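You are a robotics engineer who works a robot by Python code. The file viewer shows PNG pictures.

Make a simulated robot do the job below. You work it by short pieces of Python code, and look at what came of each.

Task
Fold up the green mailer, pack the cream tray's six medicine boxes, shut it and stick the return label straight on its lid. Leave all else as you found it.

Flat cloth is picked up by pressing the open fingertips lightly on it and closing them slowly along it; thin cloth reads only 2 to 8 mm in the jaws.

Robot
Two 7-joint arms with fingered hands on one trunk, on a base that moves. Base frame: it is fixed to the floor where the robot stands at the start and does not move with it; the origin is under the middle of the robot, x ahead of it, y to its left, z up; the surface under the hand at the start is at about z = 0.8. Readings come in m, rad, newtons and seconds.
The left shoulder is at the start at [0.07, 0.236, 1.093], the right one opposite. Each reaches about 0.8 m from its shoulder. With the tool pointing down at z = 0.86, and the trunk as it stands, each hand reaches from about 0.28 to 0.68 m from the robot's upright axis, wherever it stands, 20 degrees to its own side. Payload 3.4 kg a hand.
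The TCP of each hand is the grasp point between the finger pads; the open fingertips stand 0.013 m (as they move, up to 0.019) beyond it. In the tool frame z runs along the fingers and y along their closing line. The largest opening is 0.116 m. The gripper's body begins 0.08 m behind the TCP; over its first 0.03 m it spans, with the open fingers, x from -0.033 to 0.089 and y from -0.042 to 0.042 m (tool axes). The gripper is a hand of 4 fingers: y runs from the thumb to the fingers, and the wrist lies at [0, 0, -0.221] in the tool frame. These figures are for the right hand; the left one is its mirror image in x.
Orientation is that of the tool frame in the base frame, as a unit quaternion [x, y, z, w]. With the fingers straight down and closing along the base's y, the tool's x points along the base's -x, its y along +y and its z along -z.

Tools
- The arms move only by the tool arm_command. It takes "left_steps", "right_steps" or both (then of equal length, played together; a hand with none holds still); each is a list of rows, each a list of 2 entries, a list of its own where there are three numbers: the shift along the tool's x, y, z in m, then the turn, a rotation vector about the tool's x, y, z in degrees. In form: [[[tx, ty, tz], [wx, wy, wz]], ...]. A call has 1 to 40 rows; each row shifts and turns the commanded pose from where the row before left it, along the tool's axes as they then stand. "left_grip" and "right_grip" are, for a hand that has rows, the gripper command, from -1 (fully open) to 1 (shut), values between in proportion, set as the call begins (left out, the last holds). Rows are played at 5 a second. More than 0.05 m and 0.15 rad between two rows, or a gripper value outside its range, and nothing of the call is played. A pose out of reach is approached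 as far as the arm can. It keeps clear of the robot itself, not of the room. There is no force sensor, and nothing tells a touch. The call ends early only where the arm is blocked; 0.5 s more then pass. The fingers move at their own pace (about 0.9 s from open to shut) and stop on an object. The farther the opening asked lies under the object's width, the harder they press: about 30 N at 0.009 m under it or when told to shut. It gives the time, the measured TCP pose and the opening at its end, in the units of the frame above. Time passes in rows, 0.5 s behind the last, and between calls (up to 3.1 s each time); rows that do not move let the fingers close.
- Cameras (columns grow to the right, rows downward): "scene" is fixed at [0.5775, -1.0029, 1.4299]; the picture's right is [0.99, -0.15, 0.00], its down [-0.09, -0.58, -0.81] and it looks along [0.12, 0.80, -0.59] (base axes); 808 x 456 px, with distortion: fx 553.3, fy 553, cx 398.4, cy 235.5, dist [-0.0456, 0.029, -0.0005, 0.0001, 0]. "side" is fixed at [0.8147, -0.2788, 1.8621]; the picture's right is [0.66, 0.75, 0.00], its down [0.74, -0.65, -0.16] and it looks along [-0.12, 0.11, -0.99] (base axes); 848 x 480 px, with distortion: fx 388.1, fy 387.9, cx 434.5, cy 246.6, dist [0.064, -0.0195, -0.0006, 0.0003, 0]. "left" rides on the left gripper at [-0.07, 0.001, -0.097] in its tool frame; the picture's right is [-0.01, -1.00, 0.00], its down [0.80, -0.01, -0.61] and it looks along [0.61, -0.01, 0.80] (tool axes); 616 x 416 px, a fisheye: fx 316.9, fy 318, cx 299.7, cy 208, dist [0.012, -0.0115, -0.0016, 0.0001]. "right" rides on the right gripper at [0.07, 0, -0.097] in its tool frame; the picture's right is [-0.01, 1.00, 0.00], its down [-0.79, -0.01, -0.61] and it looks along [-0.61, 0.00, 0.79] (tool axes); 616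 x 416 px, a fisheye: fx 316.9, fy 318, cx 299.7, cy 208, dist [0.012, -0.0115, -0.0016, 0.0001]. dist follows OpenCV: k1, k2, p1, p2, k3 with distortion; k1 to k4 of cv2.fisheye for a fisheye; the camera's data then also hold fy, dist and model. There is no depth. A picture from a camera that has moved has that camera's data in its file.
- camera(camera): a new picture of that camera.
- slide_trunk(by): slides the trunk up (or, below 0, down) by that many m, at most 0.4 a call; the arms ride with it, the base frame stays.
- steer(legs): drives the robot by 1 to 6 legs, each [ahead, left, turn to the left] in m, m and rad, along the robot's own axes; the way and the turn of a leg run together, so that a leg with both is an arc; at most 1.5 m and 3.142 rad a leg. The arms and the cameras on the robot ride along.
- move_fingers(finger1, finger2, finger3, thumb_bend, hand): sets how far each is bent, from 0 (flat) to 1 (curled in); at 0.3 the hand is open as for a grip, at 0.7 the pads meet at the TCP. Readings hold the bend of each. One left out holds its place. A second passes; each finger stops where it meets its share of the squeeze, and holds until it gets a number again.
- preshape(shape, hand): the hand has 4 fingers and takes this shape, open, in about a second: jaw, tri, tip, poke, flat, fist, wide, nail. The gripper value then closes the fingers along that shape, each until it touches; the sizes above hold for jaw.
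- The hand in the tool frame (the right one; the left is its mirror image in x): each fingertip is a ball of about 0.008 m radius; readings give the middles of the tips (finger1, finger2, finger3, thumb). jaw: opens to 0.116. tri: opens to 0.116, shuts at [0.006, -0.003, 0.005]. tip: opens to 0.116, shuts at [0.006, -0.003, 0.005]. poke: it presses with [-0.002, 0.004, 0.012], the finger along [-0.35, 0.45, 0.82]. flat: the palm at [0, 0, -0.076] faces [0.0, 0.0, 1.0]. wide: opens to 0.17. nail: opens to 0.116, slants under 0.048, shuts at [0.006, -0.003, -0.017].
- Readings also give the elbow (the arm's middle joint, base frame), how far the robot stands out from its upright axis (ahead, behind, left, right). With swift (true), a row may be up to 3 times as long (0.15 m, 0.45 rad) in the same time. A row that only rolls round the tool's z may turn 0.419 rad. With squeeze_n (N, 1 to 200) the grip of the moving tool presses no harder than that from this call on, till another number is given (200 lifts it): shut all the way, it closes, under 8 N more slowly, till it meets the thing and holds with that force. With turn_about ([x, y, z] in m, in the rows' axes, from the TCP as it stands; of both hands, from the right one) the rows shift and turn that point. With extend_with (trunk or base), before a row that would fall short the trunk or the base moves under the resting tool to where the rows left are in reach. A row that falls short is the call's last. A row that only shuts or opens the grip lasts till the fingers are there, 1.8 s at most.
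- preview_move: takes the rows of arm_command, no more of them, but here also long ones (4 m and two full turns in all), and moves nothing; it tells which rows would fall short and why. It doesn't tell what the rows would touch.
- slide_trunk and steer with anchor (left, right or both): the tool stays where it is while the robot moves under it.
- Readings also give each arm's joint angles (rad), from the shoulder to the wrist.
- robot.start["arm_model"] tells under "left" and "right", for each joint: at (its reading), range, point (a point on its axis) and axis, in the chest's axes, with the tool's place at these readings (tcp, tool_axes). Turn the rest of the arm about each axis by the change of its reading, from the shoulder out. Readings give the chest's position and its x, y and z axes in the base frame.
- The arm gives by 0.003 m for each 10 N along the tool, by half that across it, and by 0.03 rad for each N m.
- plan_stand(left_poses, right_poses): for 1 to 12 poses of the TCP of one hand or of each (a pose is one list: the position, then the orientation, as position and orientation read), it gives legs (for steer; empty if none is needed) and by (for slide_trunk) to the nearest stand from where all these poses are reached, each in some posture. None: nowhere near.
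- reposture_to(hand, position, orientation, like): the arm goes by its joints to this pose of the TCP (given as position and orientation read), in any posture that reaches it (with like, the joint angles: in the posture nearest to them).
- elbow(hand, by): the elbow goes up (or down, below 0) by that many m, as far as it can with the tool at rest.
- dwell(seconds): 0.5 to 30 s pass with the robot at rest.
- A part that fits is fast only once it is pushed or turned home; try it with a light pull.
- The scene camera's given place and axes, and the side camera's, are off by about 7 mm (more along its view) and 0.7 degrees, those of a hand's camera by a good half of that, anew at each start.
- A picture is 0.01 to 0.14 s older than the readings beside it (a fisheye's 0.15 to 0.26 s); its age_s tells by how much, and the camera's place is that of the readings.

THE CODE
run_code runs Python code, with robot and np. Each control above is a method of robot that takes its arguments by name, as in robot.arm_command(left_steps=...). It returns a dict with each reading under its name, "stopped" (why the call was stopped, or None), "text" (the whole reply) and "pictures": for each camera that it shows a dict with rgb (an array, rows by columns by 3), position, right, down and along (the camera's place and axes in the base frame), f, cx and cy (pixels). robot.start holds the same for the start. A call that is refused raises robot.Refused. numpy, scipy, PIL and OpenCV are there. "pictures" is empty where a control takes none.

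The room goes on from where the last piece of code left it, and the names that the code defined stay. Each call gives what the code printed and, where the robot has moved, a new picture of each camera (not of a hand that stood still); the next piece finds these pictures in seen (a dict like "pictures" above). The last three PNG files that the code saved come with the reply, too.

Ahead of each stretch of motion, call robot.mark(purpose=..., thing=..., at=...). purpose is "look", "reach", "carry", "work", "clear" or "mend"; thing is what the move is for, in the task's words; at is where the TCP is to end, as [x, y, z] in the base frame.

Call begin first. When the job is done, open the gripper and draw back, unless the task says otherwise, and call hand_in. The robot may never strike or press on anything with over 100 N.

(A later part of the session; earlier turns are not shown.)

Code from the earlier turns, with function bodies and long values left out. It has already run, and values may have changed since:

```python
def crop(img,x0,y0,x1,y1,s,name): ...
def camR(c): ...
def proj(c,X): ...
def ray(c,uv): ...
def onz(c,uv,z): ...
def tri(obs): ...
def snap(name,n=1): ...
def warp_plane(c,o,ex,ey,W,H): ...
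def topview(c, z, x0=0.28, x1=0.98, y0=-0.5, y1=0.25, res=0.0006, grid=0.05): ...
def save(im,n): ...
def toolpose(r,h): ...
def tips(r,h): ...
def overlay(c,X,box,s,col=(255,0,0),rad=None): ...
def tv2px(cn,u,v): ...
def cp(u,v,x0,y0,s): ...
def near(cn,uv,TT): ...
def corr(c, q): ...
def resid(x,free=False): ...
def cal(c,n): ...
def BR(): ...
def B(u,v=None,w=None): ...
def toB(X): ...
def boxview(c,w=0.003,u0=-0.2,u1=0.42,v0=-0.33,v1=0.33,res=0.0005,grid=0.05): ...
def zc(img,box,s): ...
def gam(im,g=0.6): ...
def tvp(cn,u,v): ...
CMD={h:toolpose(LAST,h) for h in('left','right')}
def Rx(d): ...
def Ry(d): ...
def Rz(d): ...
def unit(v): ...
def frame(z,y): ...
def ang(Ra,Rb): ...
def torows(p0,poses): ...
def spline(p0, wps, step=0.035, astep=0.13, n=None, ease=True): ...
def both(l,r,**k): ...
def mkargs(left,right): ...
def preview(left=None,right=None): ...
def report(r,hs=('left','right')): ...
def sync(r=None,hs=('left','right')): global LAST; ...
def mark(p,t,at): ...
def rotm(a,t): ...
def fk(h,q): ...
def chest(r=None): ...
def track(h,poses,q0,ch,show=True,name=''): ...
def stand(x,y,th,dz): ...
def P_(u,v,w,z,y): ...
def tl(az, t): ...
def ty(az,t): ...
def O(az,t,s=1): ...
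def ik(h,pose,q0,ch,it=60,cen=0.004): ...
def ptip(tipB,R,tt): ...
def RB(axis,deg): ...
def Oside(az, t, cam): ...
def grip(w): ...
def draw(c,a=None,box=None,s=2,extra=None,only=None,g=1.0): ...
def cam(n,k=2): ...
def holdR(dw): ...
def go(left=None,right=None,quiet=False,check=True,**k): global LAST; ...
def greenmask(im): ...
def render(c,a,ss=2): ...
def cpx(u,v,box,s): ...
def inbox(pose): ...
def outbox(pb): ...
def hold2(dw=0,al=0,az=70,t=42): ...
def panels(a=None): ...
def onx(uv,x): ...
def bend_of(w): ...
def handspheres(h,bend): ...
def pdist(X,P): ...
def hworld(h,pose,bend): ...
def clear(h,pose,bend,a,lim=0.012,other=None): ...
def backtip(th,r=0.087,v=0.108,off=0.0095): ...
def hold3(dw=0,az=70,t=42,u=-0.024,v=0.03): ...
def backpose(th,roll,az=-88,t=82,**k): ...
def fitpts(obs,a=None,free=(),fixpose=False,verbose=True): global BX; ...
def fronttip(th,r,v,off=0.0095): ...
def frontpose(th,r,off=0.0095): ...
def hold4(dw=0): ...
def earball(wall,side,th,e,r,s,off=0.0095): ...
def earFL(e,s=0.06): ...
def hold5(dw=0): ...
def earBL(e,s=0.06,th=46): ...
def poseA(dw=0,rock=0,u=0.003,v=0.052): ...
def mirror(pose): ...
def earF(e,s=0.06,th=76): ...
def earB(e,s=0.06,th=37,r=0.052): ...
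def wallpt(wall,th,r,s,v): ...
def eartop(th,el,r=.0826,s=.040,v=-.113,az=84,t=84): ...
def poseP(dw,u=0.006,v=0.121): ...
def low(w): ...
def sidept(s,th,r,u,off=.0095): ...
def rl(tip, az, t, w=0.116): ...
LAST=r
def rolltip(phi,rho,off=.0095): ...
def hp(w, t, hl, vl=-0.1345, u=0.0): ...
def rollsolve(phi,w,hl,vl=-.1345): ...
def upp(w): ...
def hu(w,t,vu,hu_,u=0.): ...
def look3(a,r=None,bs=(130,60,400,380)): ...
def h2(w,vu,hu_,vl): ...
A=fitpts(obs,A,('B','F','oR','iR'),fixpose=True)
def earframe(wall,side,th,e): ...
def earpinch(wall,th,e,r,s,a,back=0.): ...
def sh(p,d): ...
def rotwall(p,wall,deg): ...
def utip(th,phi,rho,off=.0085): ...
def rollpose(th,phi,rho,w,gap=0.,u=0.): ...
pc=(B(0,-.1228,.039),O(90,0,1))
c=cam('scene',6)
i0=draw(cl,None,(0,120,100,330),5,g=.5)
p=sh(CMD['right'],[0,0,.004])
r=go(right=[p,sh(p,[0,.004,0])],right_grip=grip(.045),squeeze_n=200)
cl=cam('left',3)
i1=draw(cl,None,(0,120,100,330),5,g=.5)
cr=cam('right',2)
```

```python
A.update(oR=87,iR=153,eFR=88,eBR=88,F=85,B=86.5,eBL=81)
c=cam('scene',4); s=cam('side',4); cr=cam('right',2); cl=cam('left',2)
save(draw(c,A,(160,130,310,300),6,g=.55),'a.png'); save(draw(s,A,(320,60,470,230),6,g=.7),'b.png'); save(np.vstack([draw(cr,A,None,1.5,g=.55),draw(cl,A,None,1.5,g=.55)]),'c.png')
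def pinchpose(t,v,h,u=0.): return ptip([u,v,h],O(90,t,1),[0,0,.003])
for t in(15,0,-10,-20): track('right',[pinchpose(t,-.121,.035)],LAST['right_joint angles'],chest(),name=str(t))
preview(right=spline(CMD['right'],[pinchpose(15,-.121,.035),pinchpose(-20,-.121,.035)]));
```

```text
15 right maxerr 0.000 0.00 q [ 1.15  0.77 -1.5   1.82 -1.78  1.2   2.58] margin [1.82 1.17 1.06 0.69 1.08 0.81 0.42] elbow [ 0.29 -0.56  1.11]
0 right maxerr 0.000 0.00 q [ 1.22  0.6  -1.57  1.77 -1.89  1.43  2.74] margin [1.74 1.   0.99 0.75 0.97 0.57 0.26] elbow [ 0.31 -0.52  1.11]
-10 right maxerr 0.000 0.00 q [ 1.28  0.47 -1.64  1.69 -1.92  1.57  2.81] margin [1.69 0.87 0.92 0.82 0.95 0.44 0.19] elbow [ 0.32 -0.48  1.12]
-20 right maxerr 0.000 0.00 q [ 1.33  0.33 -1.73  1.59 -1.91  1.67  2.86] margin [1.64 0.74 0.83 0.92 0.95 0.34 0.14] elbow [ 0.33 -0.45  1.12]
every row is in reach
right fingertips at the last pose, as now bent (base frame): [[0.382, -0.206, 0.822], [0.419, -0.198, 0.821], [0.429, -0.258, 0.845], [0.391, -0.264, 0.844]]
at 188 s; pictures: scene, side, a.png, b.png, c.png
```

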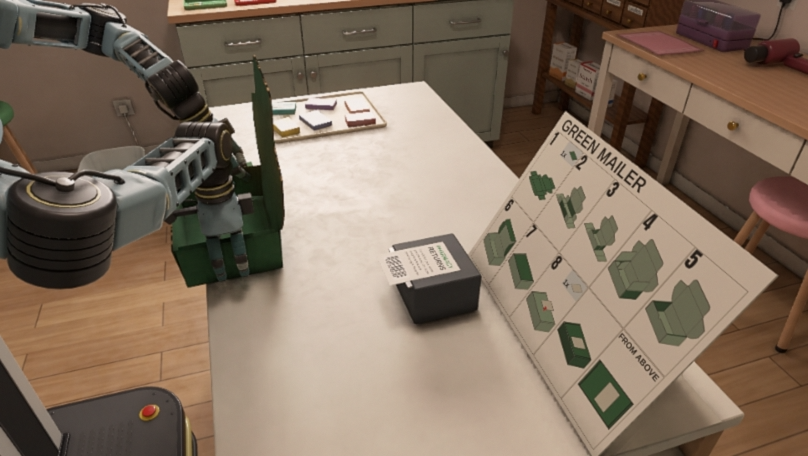

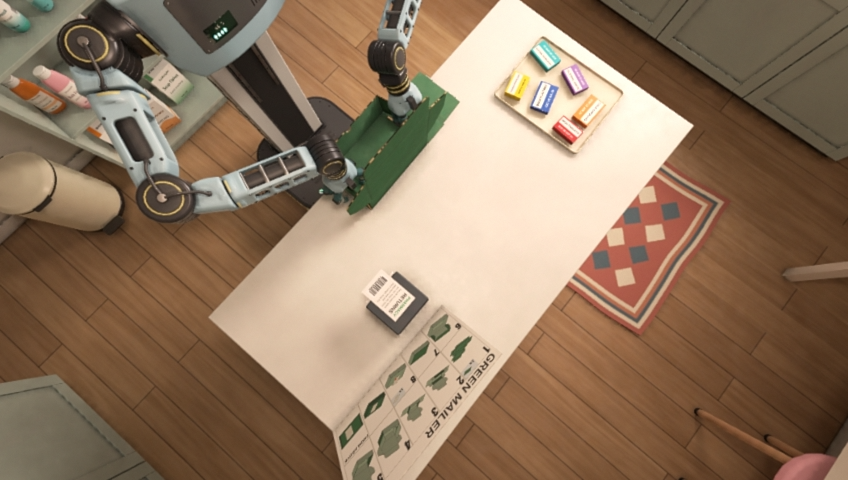

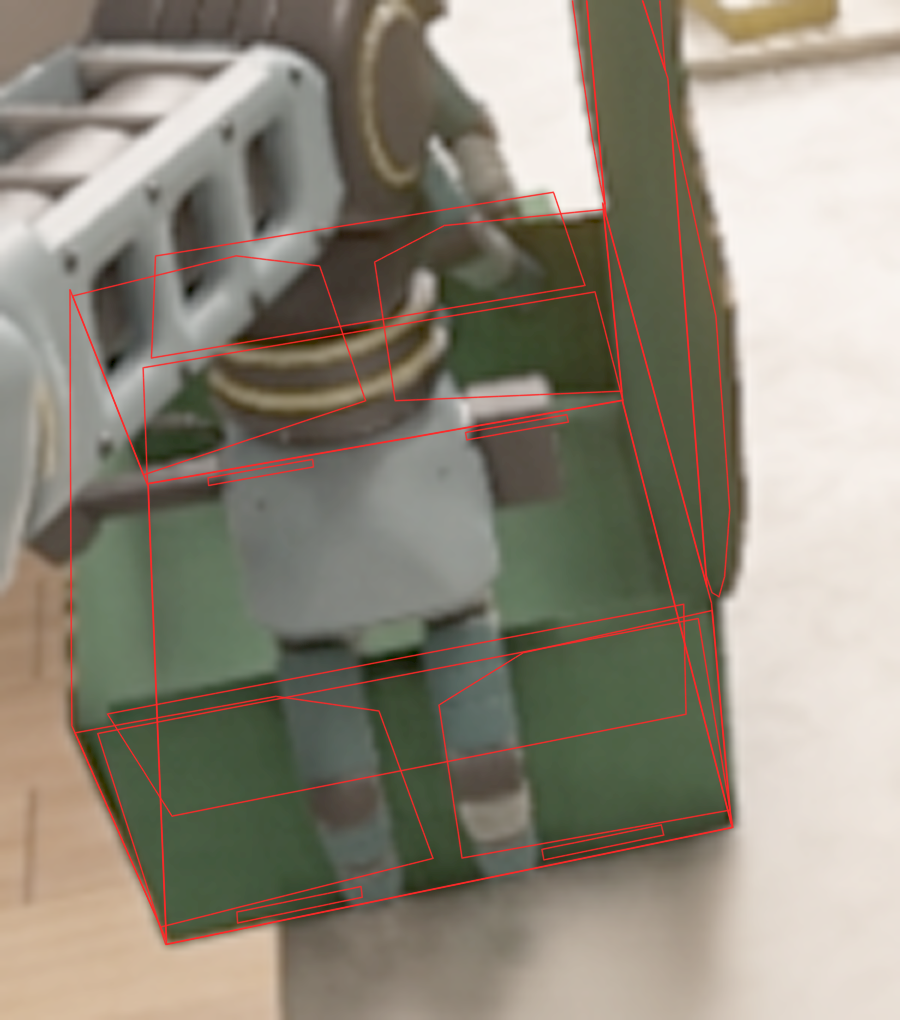

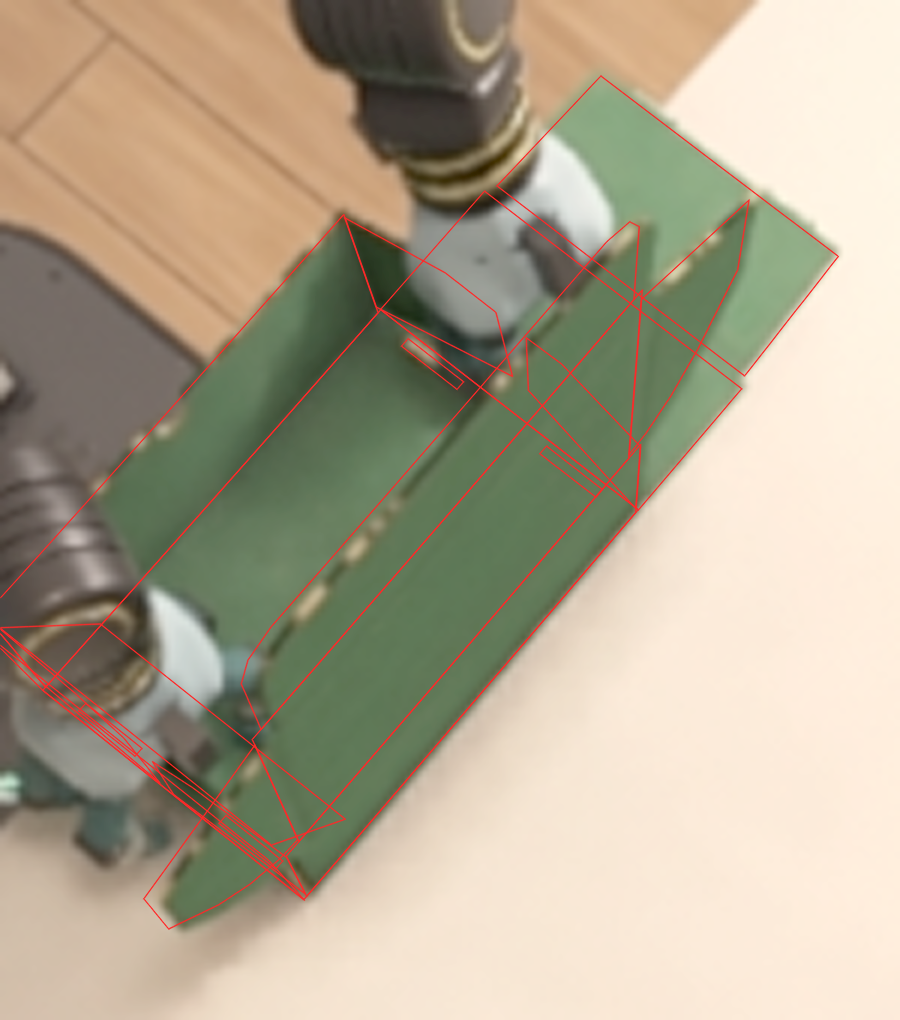

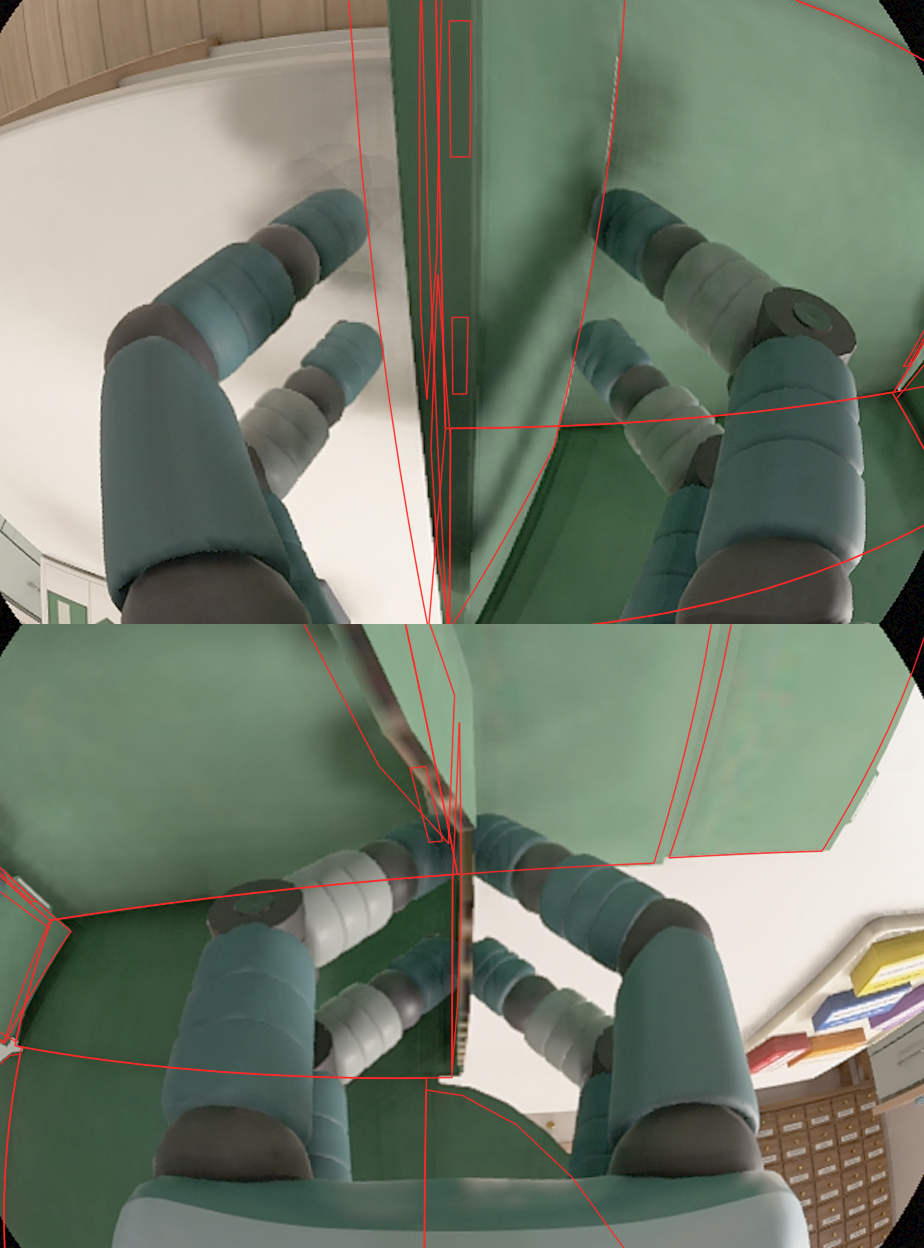

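```python
mark('work','green mailer right tabs',B(0,-.1225,.036))
r=go(right=spline(CMD['right'],[pinchpose(12,-.123,.036)],n=3),right_grip=grip(.010))
print(np.round(toB(tips(r,'right')),4))
cl=cam('left',3); i0=draw(cl,None,(0,130,60,300),6,g=.5)
r=go(right=[CMD['right']],right_grip=1,squeeze_n=20)
print(np.round(toB(tips(r,'right')),4))
cl=cam('left',3); i1=draw(cl,None,(0,130,60,300),6,g=.5)
r=go(right=spline(CMD['right'],[pinchpose(-18,-.123,.032)],n=6))
print(np.round(toB(tips(r,'right')),4))
cl=cam('left',3); i2=draw(cl,None,(0,130,60,300),6,g=.5)
save(np.hstack([i0,i1,i2]),'a.png')
cr=cam('right',2); save(draw(cr,None,None,2,g=.55),'b.png')
c=cam('scene',4); save(draw(c,dict(A,oR=90,iR=180),(160,180,310,300),6,g=.55),'c.png')
```

```text
right at [ 0.4057 -0.2367  0.838 ] box [-0.0016 -0.1243  0.037 ] err mm [-1.6 -0.7 -1.9] deg 0.3 w 0.0187 q [ 1.18  0.75 -1.54  1.84 -1.81  1.24  2.64]
[[-0.0207 -0.1094  0.0387]
 [ 0.0177 -0.1093  0.0388]
 [ 0.0168 -0.1283  0.0369]
 [-0.0204 -0.1291  0.0366]]
right at [ 0.4056 -0.2367  0.8381] box [-0.0017 -0.1243  0.0371] err mm [-1.7 -0.6 -1.8] deg 0.4 w 0.0178 q [ 1.18  0.75 -1.54  1.84 -1.81  1.24  2.64]
[[-0.0208 -0.1093  0.0388]
 [ 0.0169 -0.1083  0.0381]
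 [ 0.0177 -0.1288  0.0365]
 [-0.0207 -0.1294  0.0356]]
right at [ 0.4057 -0.2342  0.8365] box [-0.0012 -0.1218  0.0355] err mm [-1.2  0.2  0.6] deg 0.6 w 0.0171 q [ 1.29  0.38 -1.69  1.63 -1.94  1.66  2.86]
[[-0.0201 -0.1091  0.0321]
 [ 0.0182 -0.1084  0.0314]
 [ 0.0175 -0.1292  0.0351]
 [-0.0199 -0.1284  0.036 ]]
at 192 s; pictures: scene, right, side, a.png, b.png, c.png
```

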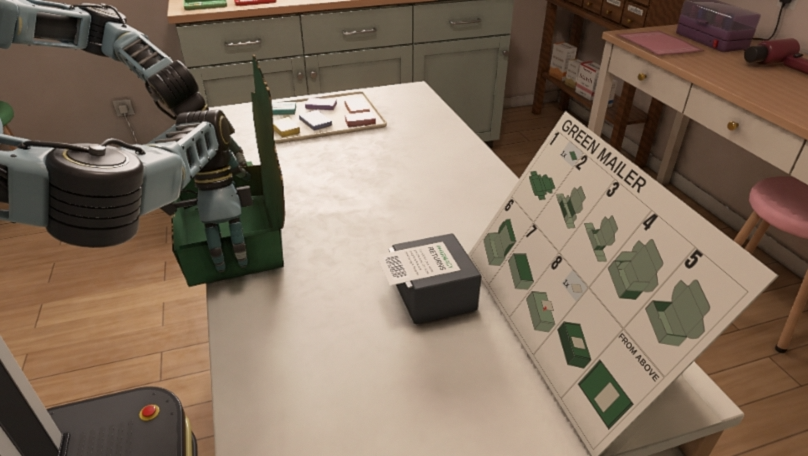

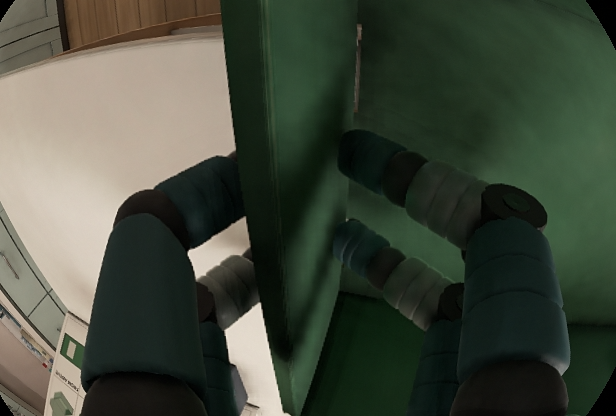

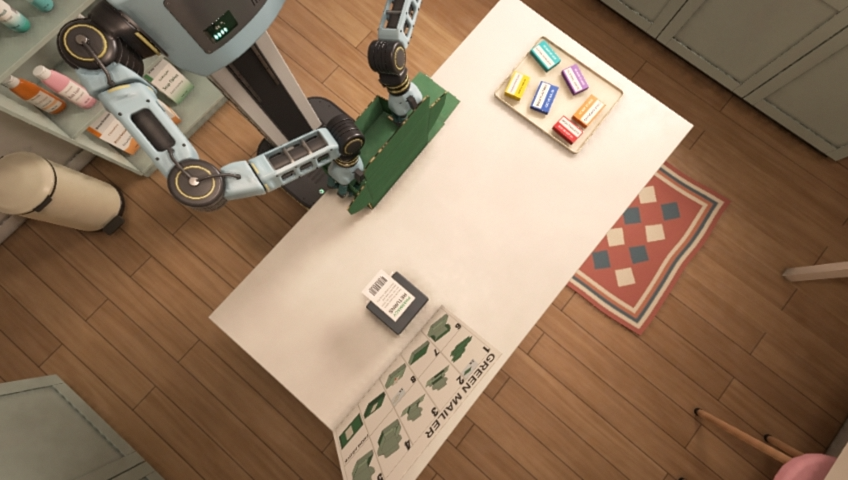

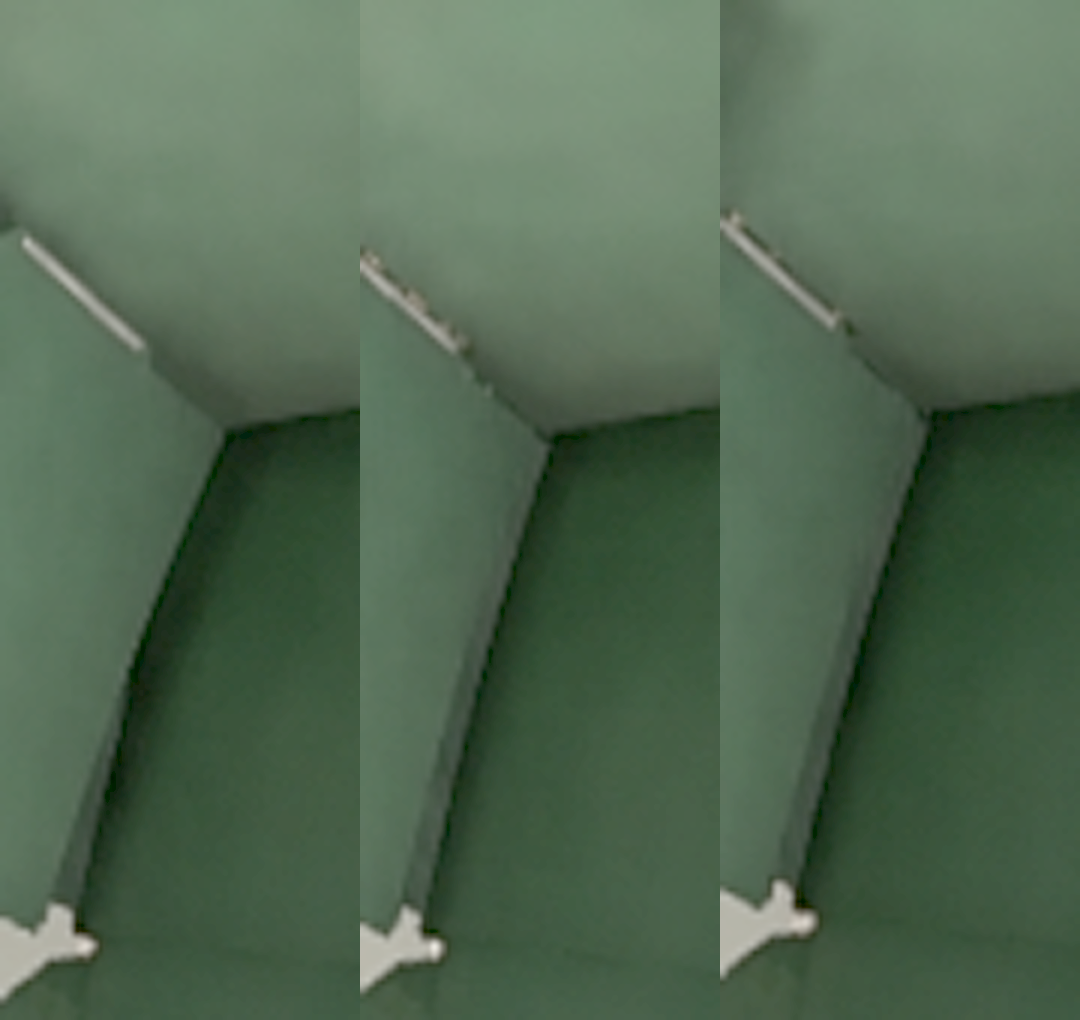

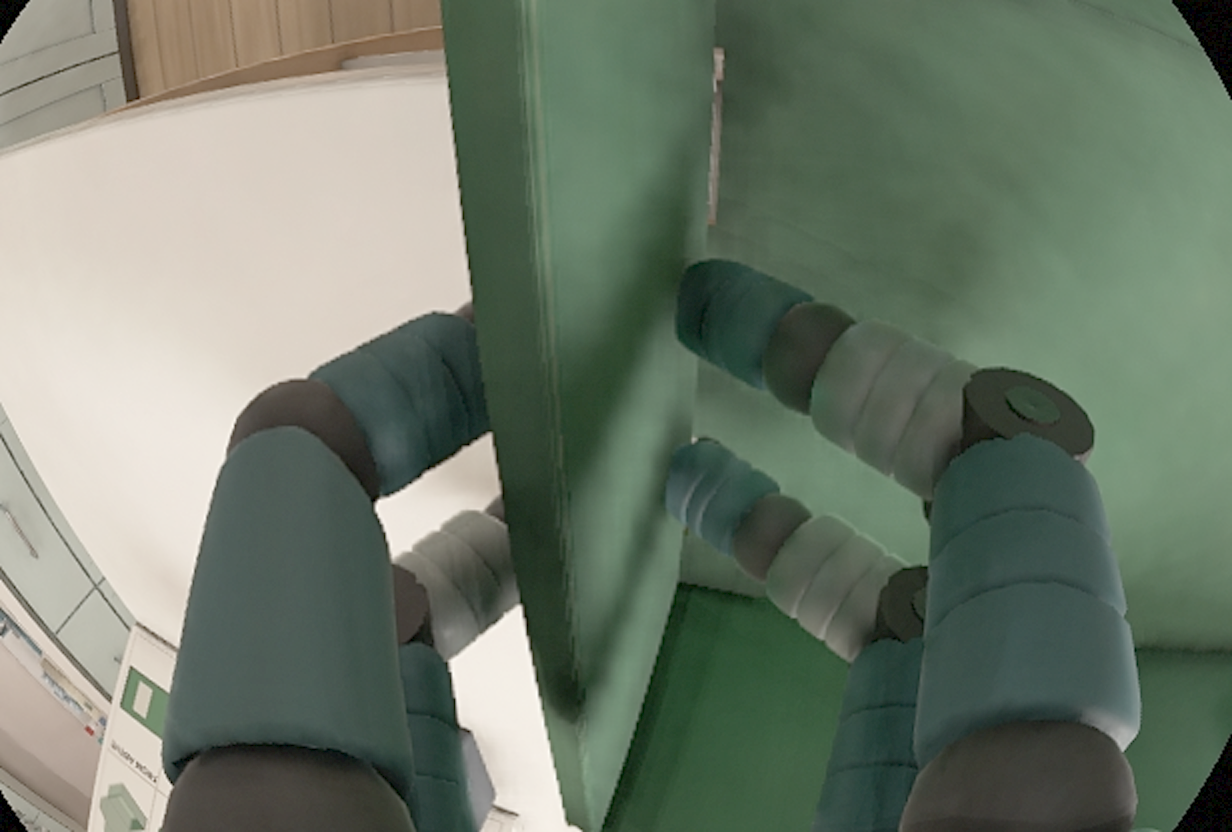

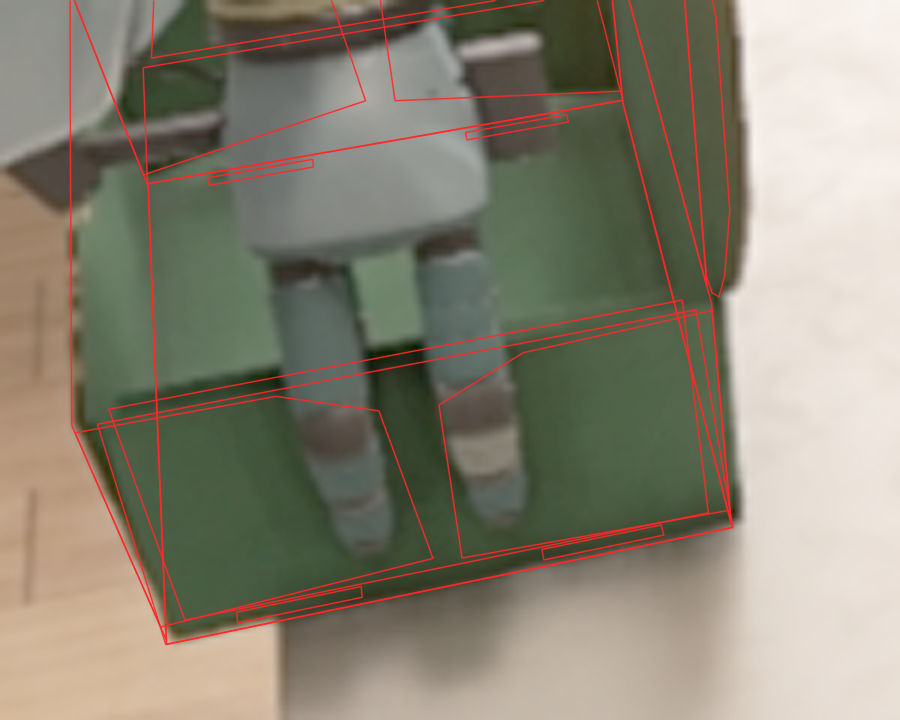

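```python
p=CMD['right']
r=go(right=[sh(p,[0,0,-.003]),sh(p,[0,0,-.0055])])
cl=cam('left',4); i0=draw(cl,None,(0,130,60,300),6,g=.5)
cr=cam('right',3); j0=draw(cr,None,(300,0,420,170),6,g=.5)
p=sh(p,[0,0,-.001])
r=go(right=[p,p],right_grip=grip(.032),squeeze_n=200)
cl=cam('left',4); i1=draw(cl,None,(0,130,60,300),6,g=.5)
cr=cam('right',3); j1=draw(cr,None,(300,0,420,170),6,g=.5)
save(np.hstack([i0,i1]),'a.png'); save(np.hstack([j0,j1]),'b.png')
```

```text
right at [ 0.4052 -0.2328  0.8332] box [-0.0014 -0.1204  0.0322] err mm [-1.4  1.7  2.8] deg 0.5 w 0.0186 q [ 1.29  0.37 -1.7   1.62 -1.94  1.66  2.86]
right at [ 0.4054 -0.2336  0.8331] box [-0.0014 -0.1212  0.0321] err mm [-1.4  0.9 -1.8] deg 0.0 w 0.0375 q [ 1.29  0.37 -1.7   1.62 -1.94  1.66  2.86]
at 194 s; pictures: scene, right, side, a.png, b.png
```

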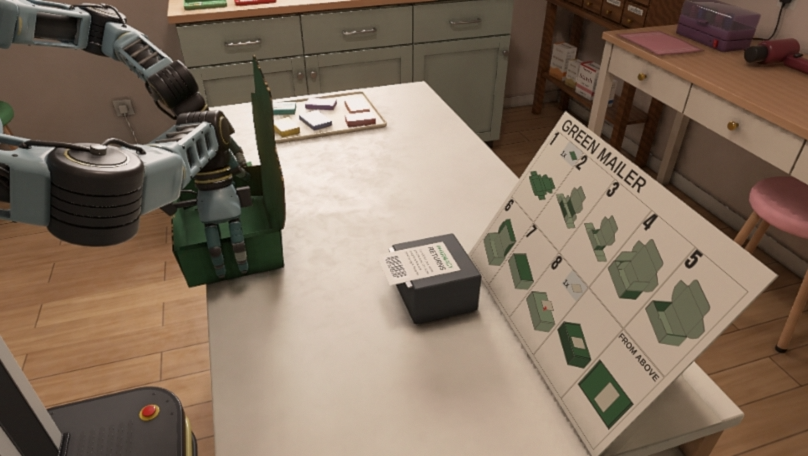

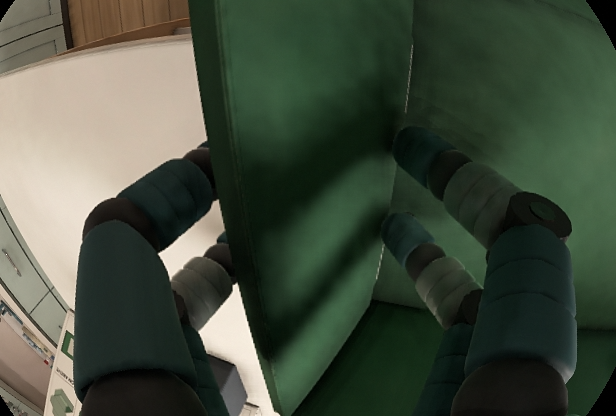

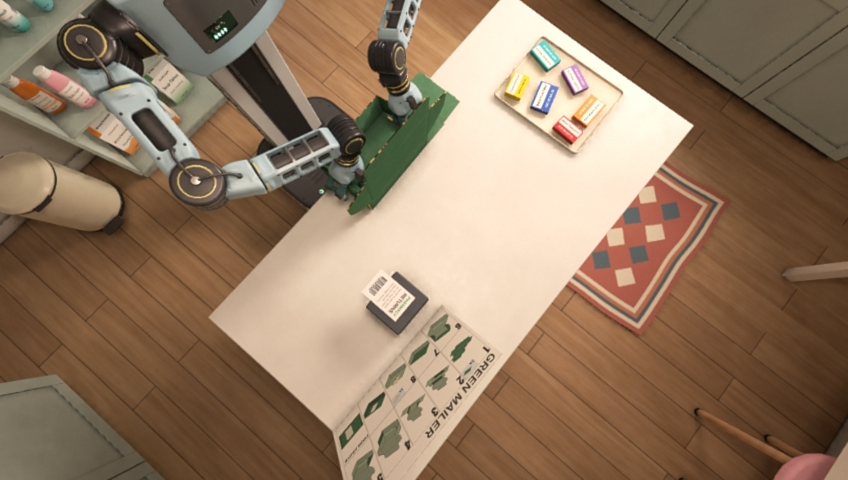

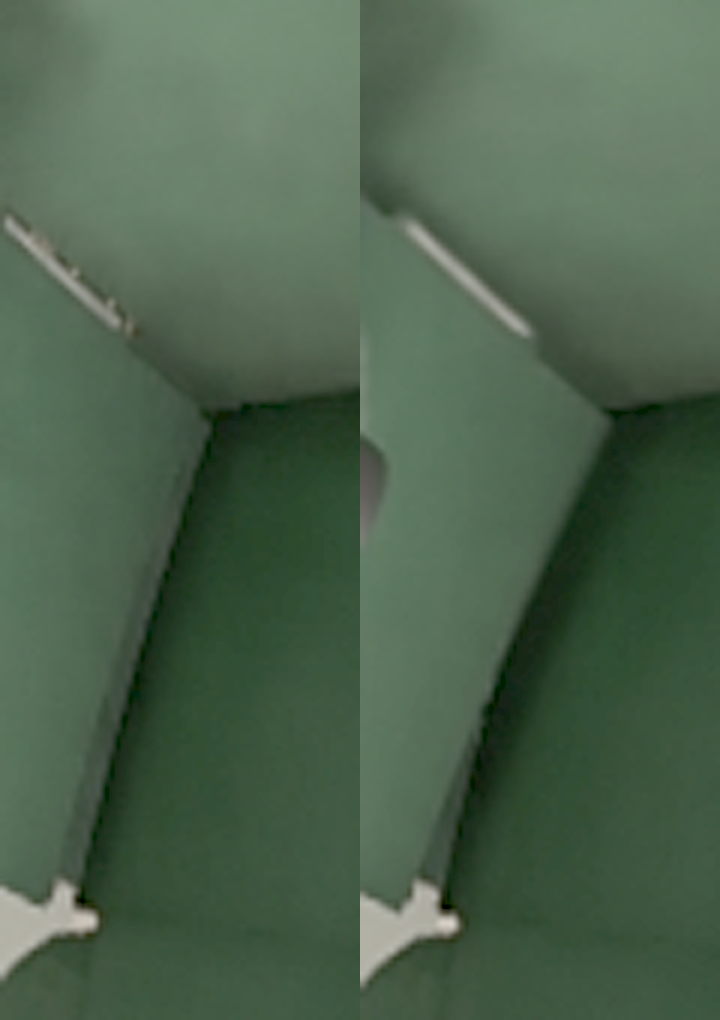

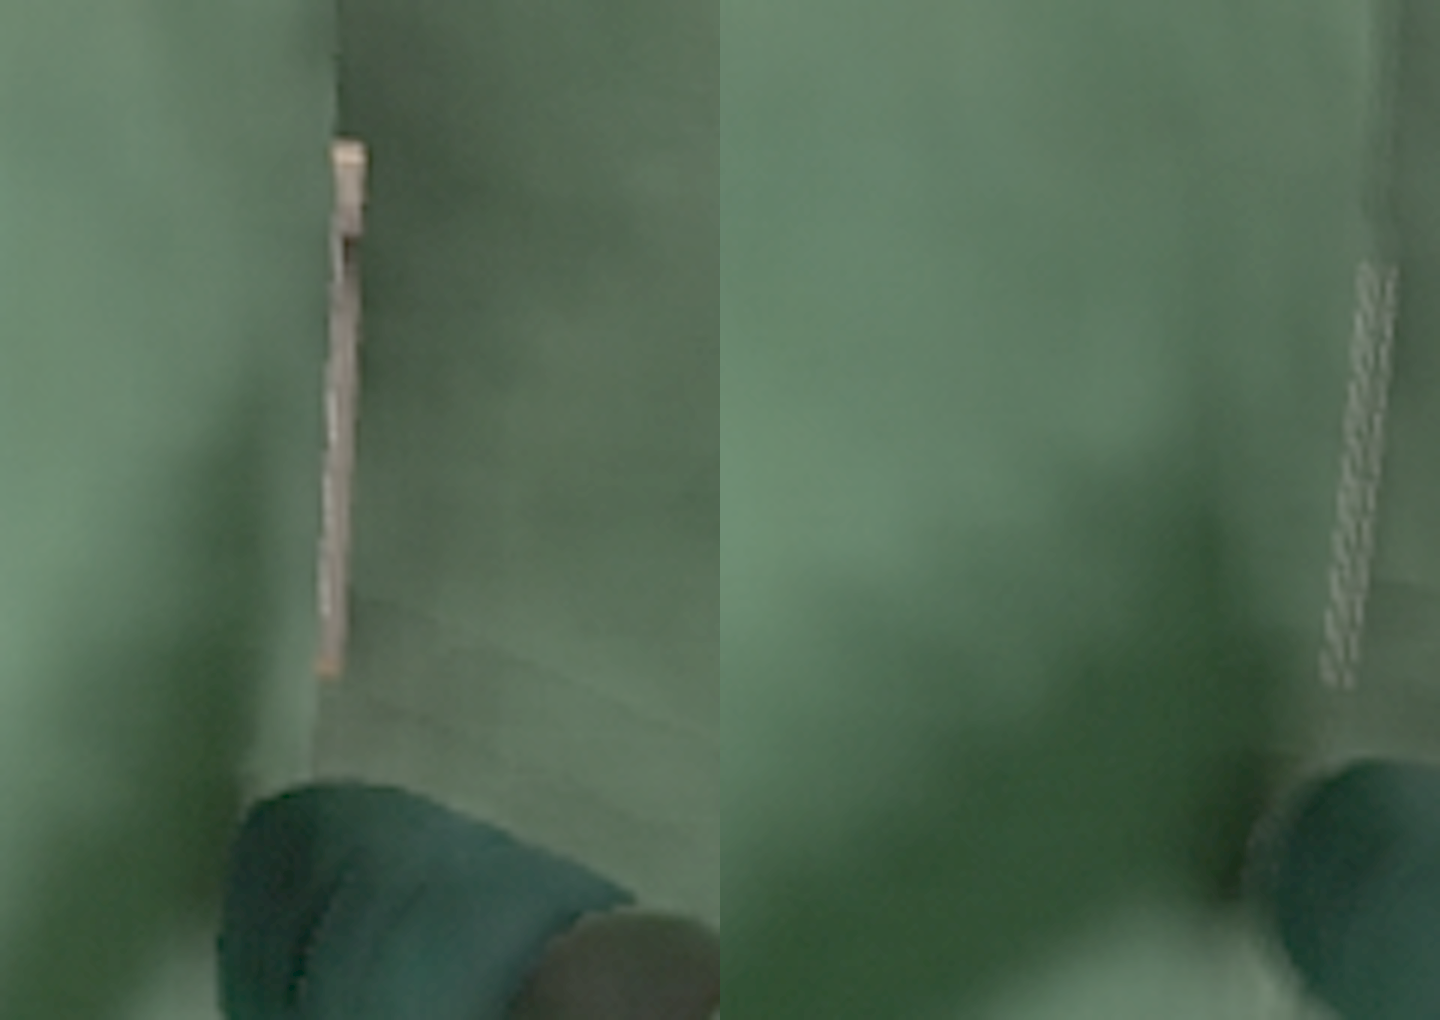

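```python
A.update(oR=90,iR=180,eFR=90,eBR=90,F=86,B=86)
pR=pinchpose(10,-.1235,.037,u=-.032)
def toppress(h,u=.044,v=-.1265,az=-76,t=72): return ptip([u,v,h],O(az,t,1),[0,-.007,.005])
HT=.0835
pP=toppress(HT+.010)
print('L',clear('left',pP,.7,A,.012,('right',pR,.68)))
print('R',clear('right',pR,.68,A,.008))
pl=CMD['left']; up=(pl[0]-pl[1][:,2]*.062,pl[1])
wl=[up,(B(.02,.03,.135),O(-86,35,1)),toppress(HT+.030,v=-.10),toppress(HT+.017)]
l=spline(pl,wl,step=.04)
for i,p in enumerate(l): print(np.round(toB(p[0]),3),clear('left',p,.6 if i<3 else .7,A,.008,('right',pR,.68)))
track('left',l,LAST['left_joint angles'],chest()); track('right',[pR],LAST['right_joint angles'],chest());
```

```text
L eBR~f3.tip 6; eBR~f3.2 7; oR~f4.2 3; oR~f3.tip 4; iR~f4.2 2; iR~f3.2 3; HAND f4.0~f2.1 7
R eFR~f1.tip 2; eFR~f2.tip 2; oR~f3.tip 1; oR~f4.tip 1; iR~f1.tip -2; iR~f2.tip -2
[0.027 0.129 0.073] 
[0.015 0.131 0.106] 
[0.015 0.126 0.115] 
[0.015 0.113 0.122] 
[0.016 0.094 0.128] 
[0.017 0.072 0.132] 
[0.019 0.049 0.134] 
[0.02  0.027 0.135] 
[0.024 0.007 0.134] 
[ 0.029 -0.014  0.133] 
[ 0.034 -0.037  0.131] 
[ 0.039 -0.062  0.128] HAND f1.tip~palm 29
[ 0.043 -0.088  0.123] HAND f1.tip~palm 18
[ 0.044 -0.112  0.116] HAND f4.1~f2.0 11
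[ 0.043 -0.124  0.109] iR~f4.1 8; HAND f4.0~f2.0 6
 left maxerr 0.000 0.00 q [ 0.5   0.39 -0.9   1.64 -1.7   0.61  2.27] margin [1.65 0.79 1.2  0.32 0.56 0.55 0.33] elbow [0.12 0.15 0.97]
 right maxerr 0.000 0.00 q [ 1.14  0.79 -1.52  1.95 -1.88  1.29  2.72] margin [1.83 1.19 1.05 0.56 0.98 0.72 0.28] elbow [ 0.29 -0.56  1.11]
at 194 s; pictures: none, as the robot has not moved
```

```python
pR=pinchpose(10,-.1235,.038,u=-.040)
def toppress(h,u=.046,v=-.1275,az=-79,t=72): return ptip([u,v,h],O(az,t,1),[0,-.007,.005])
print('L',clear('left',toppress(HT+.006),.7,A,.012,('right',pR,.68)))
mark('work','green mailer right tabs',pR[0])
r=go(right=spline(CMD['right'],[pR],n=5),right_grip=grip(.024))
r=go(right=[pR],right_grip=1,squeeze_n=10)
print(np.round(toB(tips(r,'right')),4))
cl=cam('left',2); i0=draw(cl,None,(0,130,60,300),6,g=.5)
pl=CMD['left']; up=(pl[0]-pl[1][:,2]*.055,pl[1])
wl=[up,(B(.02,.03,.135),O(-86,35,1)),toppress(HT+.030,v=-.10),toppress(HT+.017)]
l=spline(pl,wl,step=.04,astep=.14)
mark('reach','green mailer right wall top',wl[-1][0])
go(left=[pl]+l[:4],left_grip=grip(.025),quiet=True)
r=go(left=l[4:],left_grip=grip(.002))
print(np.round(toB(tips(r,'left')),4))
cl=cam('left',2); save(draw(cl,None,None,2,g=.55),'a.png')
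c=cam('scene',4); save(draw(c,A,(160,150,310,300),6,g=.55,extra=tips(r,'left')),'c.png')
```

```text
L eBR~f3.tip 2; eBR~f3.2 3; lid~block 11; oR~f4.2 -1; oR~f3.tip -0; iR~f4.2 -2; iR~f3.2 -1; HAND f1.1~block 18
right at [ 0.367  -0.2427  0.8405] box [-0.0408 -0.1236  0.0395] err mm [-0.8  0.4 -1.5] deg 0.3 w 0.0234 q [ 1.19  0.8  -1.58  2.   -1.87  1.27  2.77]
right at [ 0.3669 -0.2437  0.839 ] box [-0.041  -0.1246  0.038 ] err mm [-1.  -0.6 -3. ] deg 0.5 w 0.0118 q [ 1.19  0.8  -1.58  2.   -1.87  1.27  2.77]
[[-0.0596 -0.1117  0.0376]
 [-0.0221 -0.1105  0.0372]
 [-0.0222 -0.1305  0.0334]
 [-0.0603 -0.132   0.0333]]
left at [ 0.4508 -0.2294  0.9116] box [ 0.0441 -0.1247  0.1106] err mm [-1.4  0.2  1.9] deg 0.1 w 0.0 q [ 0.68  0.48 -1.1   1.62 -1.44  0.52  2.19]
[[ 0.0267 -0.1355  0.1152]
 [ 0.0643 -0.1266  0.1142]
 [ 0.063  -0.1234  0.1058]
 [ 0.0273 -0.1306  0.106 ]]
at 202 s; pictures: scene, right, left, side, a.png, c.png
```

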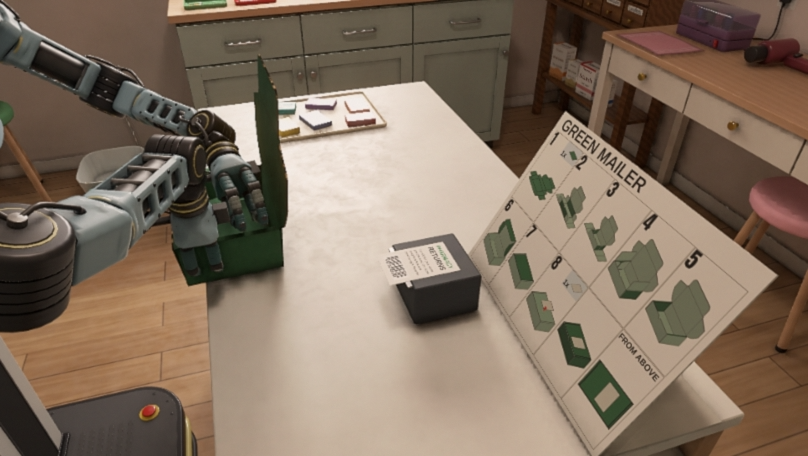

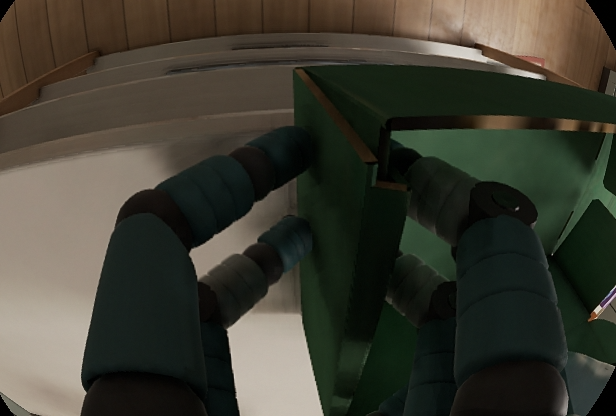

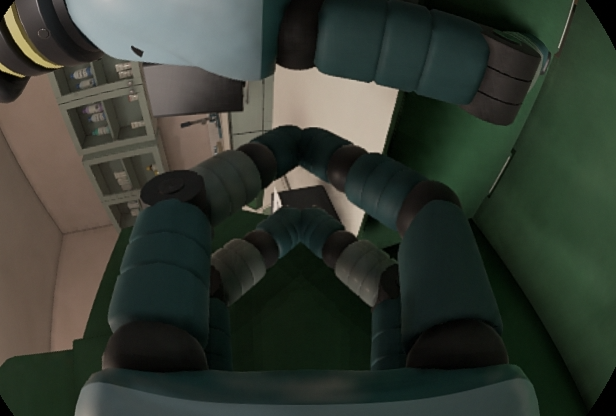

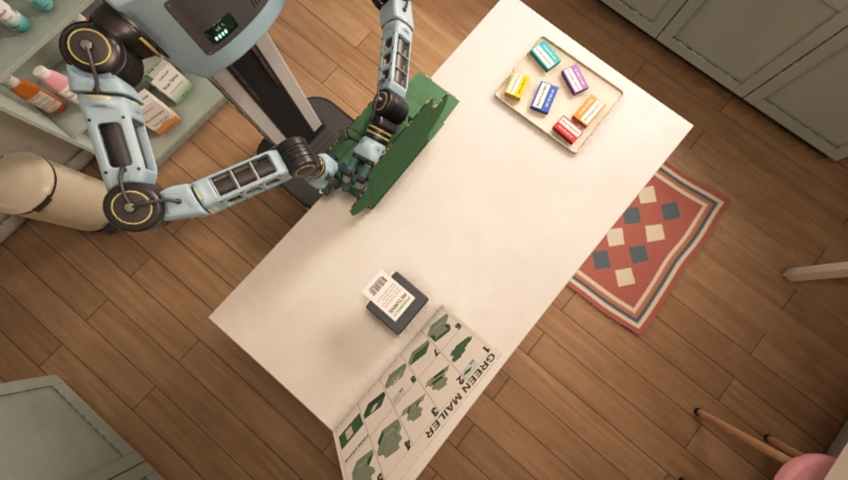

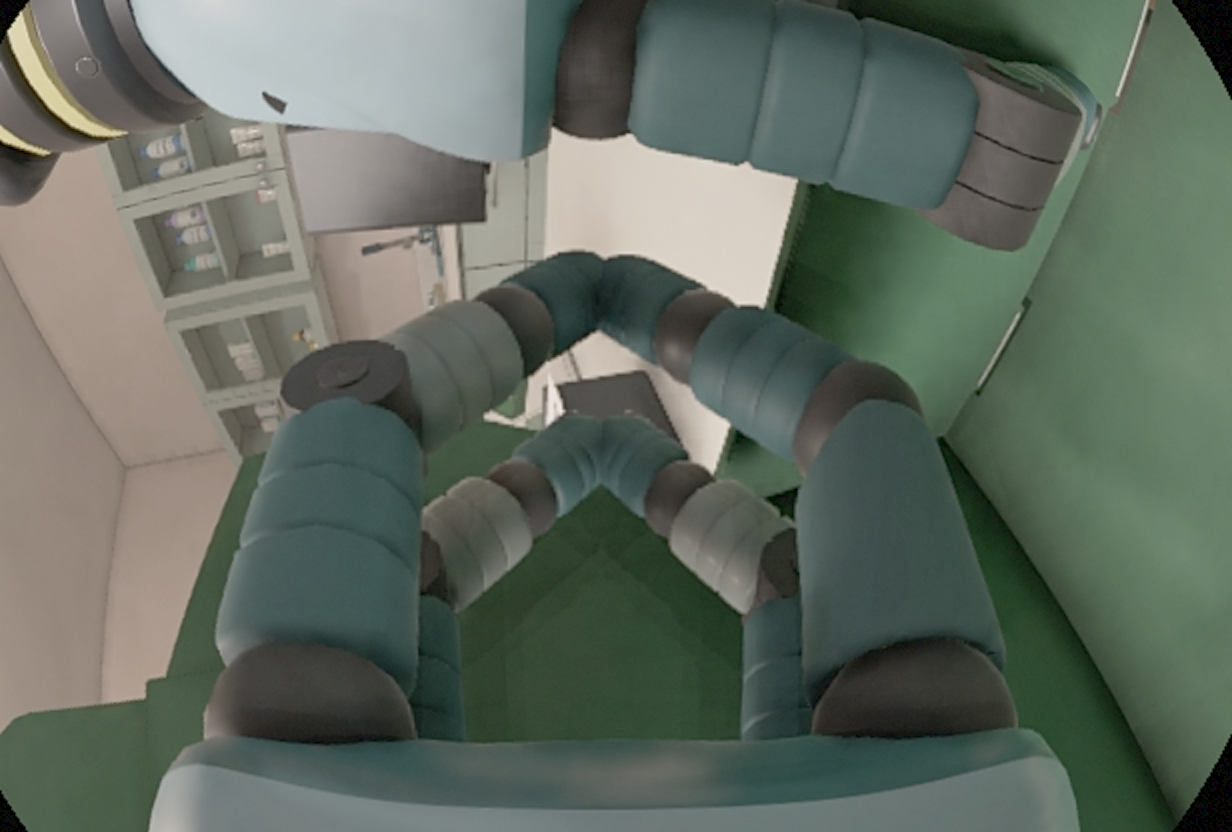

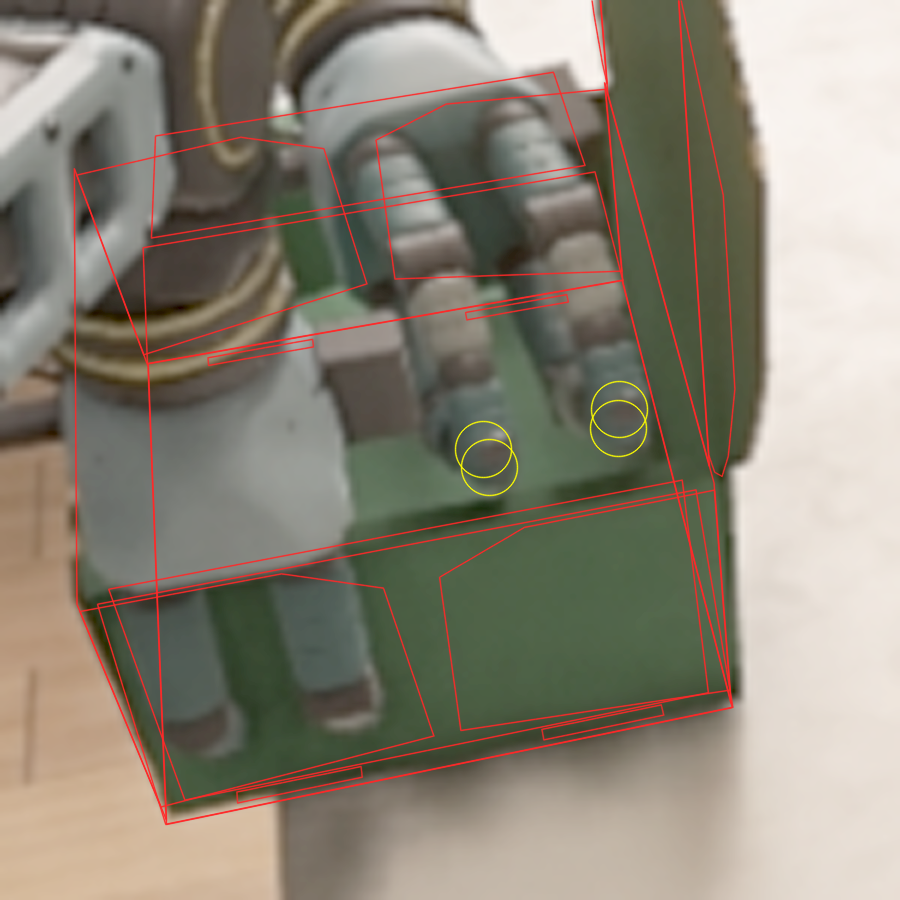

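```python
def tabs():
    cl=cam('left',4); cr=cam('right',3)
    return np.vstack([draw(cl,None,(460,0,600,230),4,g=.5),draw(cr,None,(330,110,470,210),4,g=.45)])
i0=tabs()
mark('work','green mailer right tabs',toppress(HT+.003)[0])
r=go(left=spline(CMD['left'],[toppress(HT+.003)],n=4),right=spline(CMD['right'],[sh(pR,[0,0,-.004])],n=4))
print(np.round(toB(tips(r,'left')),4),np.round(toB(tips(r,'right')),4))
i1=tabs(); save(np.hstack([i0,i1]),'a.png')
cl=cam('left',2); save(draw(cl,None,None,2,g=.55),'b.png')
c=cam('scene',4); save(draw(c,A,(160,150,310,300),6,g=.55,extra=tips(r,'left')),'c.png')
```

```text
left at [ 0.4517 -0.2272  0.8997] box [ 0.0453 -0.1227  0.0987] err mm [-0.2  2.2  4. ] deg 0.1 w 0.0 q [ 0.66  0.47 -1.09  1.59 -1.41  0.52  2.13]
right at [ 0.3658 -0.244   0.8375] box [-0.0422 -0.1247  0.0365] err mm [-2.2 -0.7 -0.5] deg 0.4 w 0.0117 q [ 1.19  0.8  -1.58  2.   -1.87  1.27  2.77]
[[ 0.028  -0.1335  0.1033]
 [ 0.0656 -0.1246  0.1023]
 [ 0.0642 -0.1214  0.0939]
 [ 0.0284 -0.1282  0.0953]] [[-0.0607 -0.1119  0.0361]
 [-0.0233 -0.1106  0.0357]
 [-0.0233 -0.1306  0.0319]
 [-0.0608 -0.1332  0.0329]]
at 204 s; pictures: scene, right, left, side, a.png, b.png, c.png
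```

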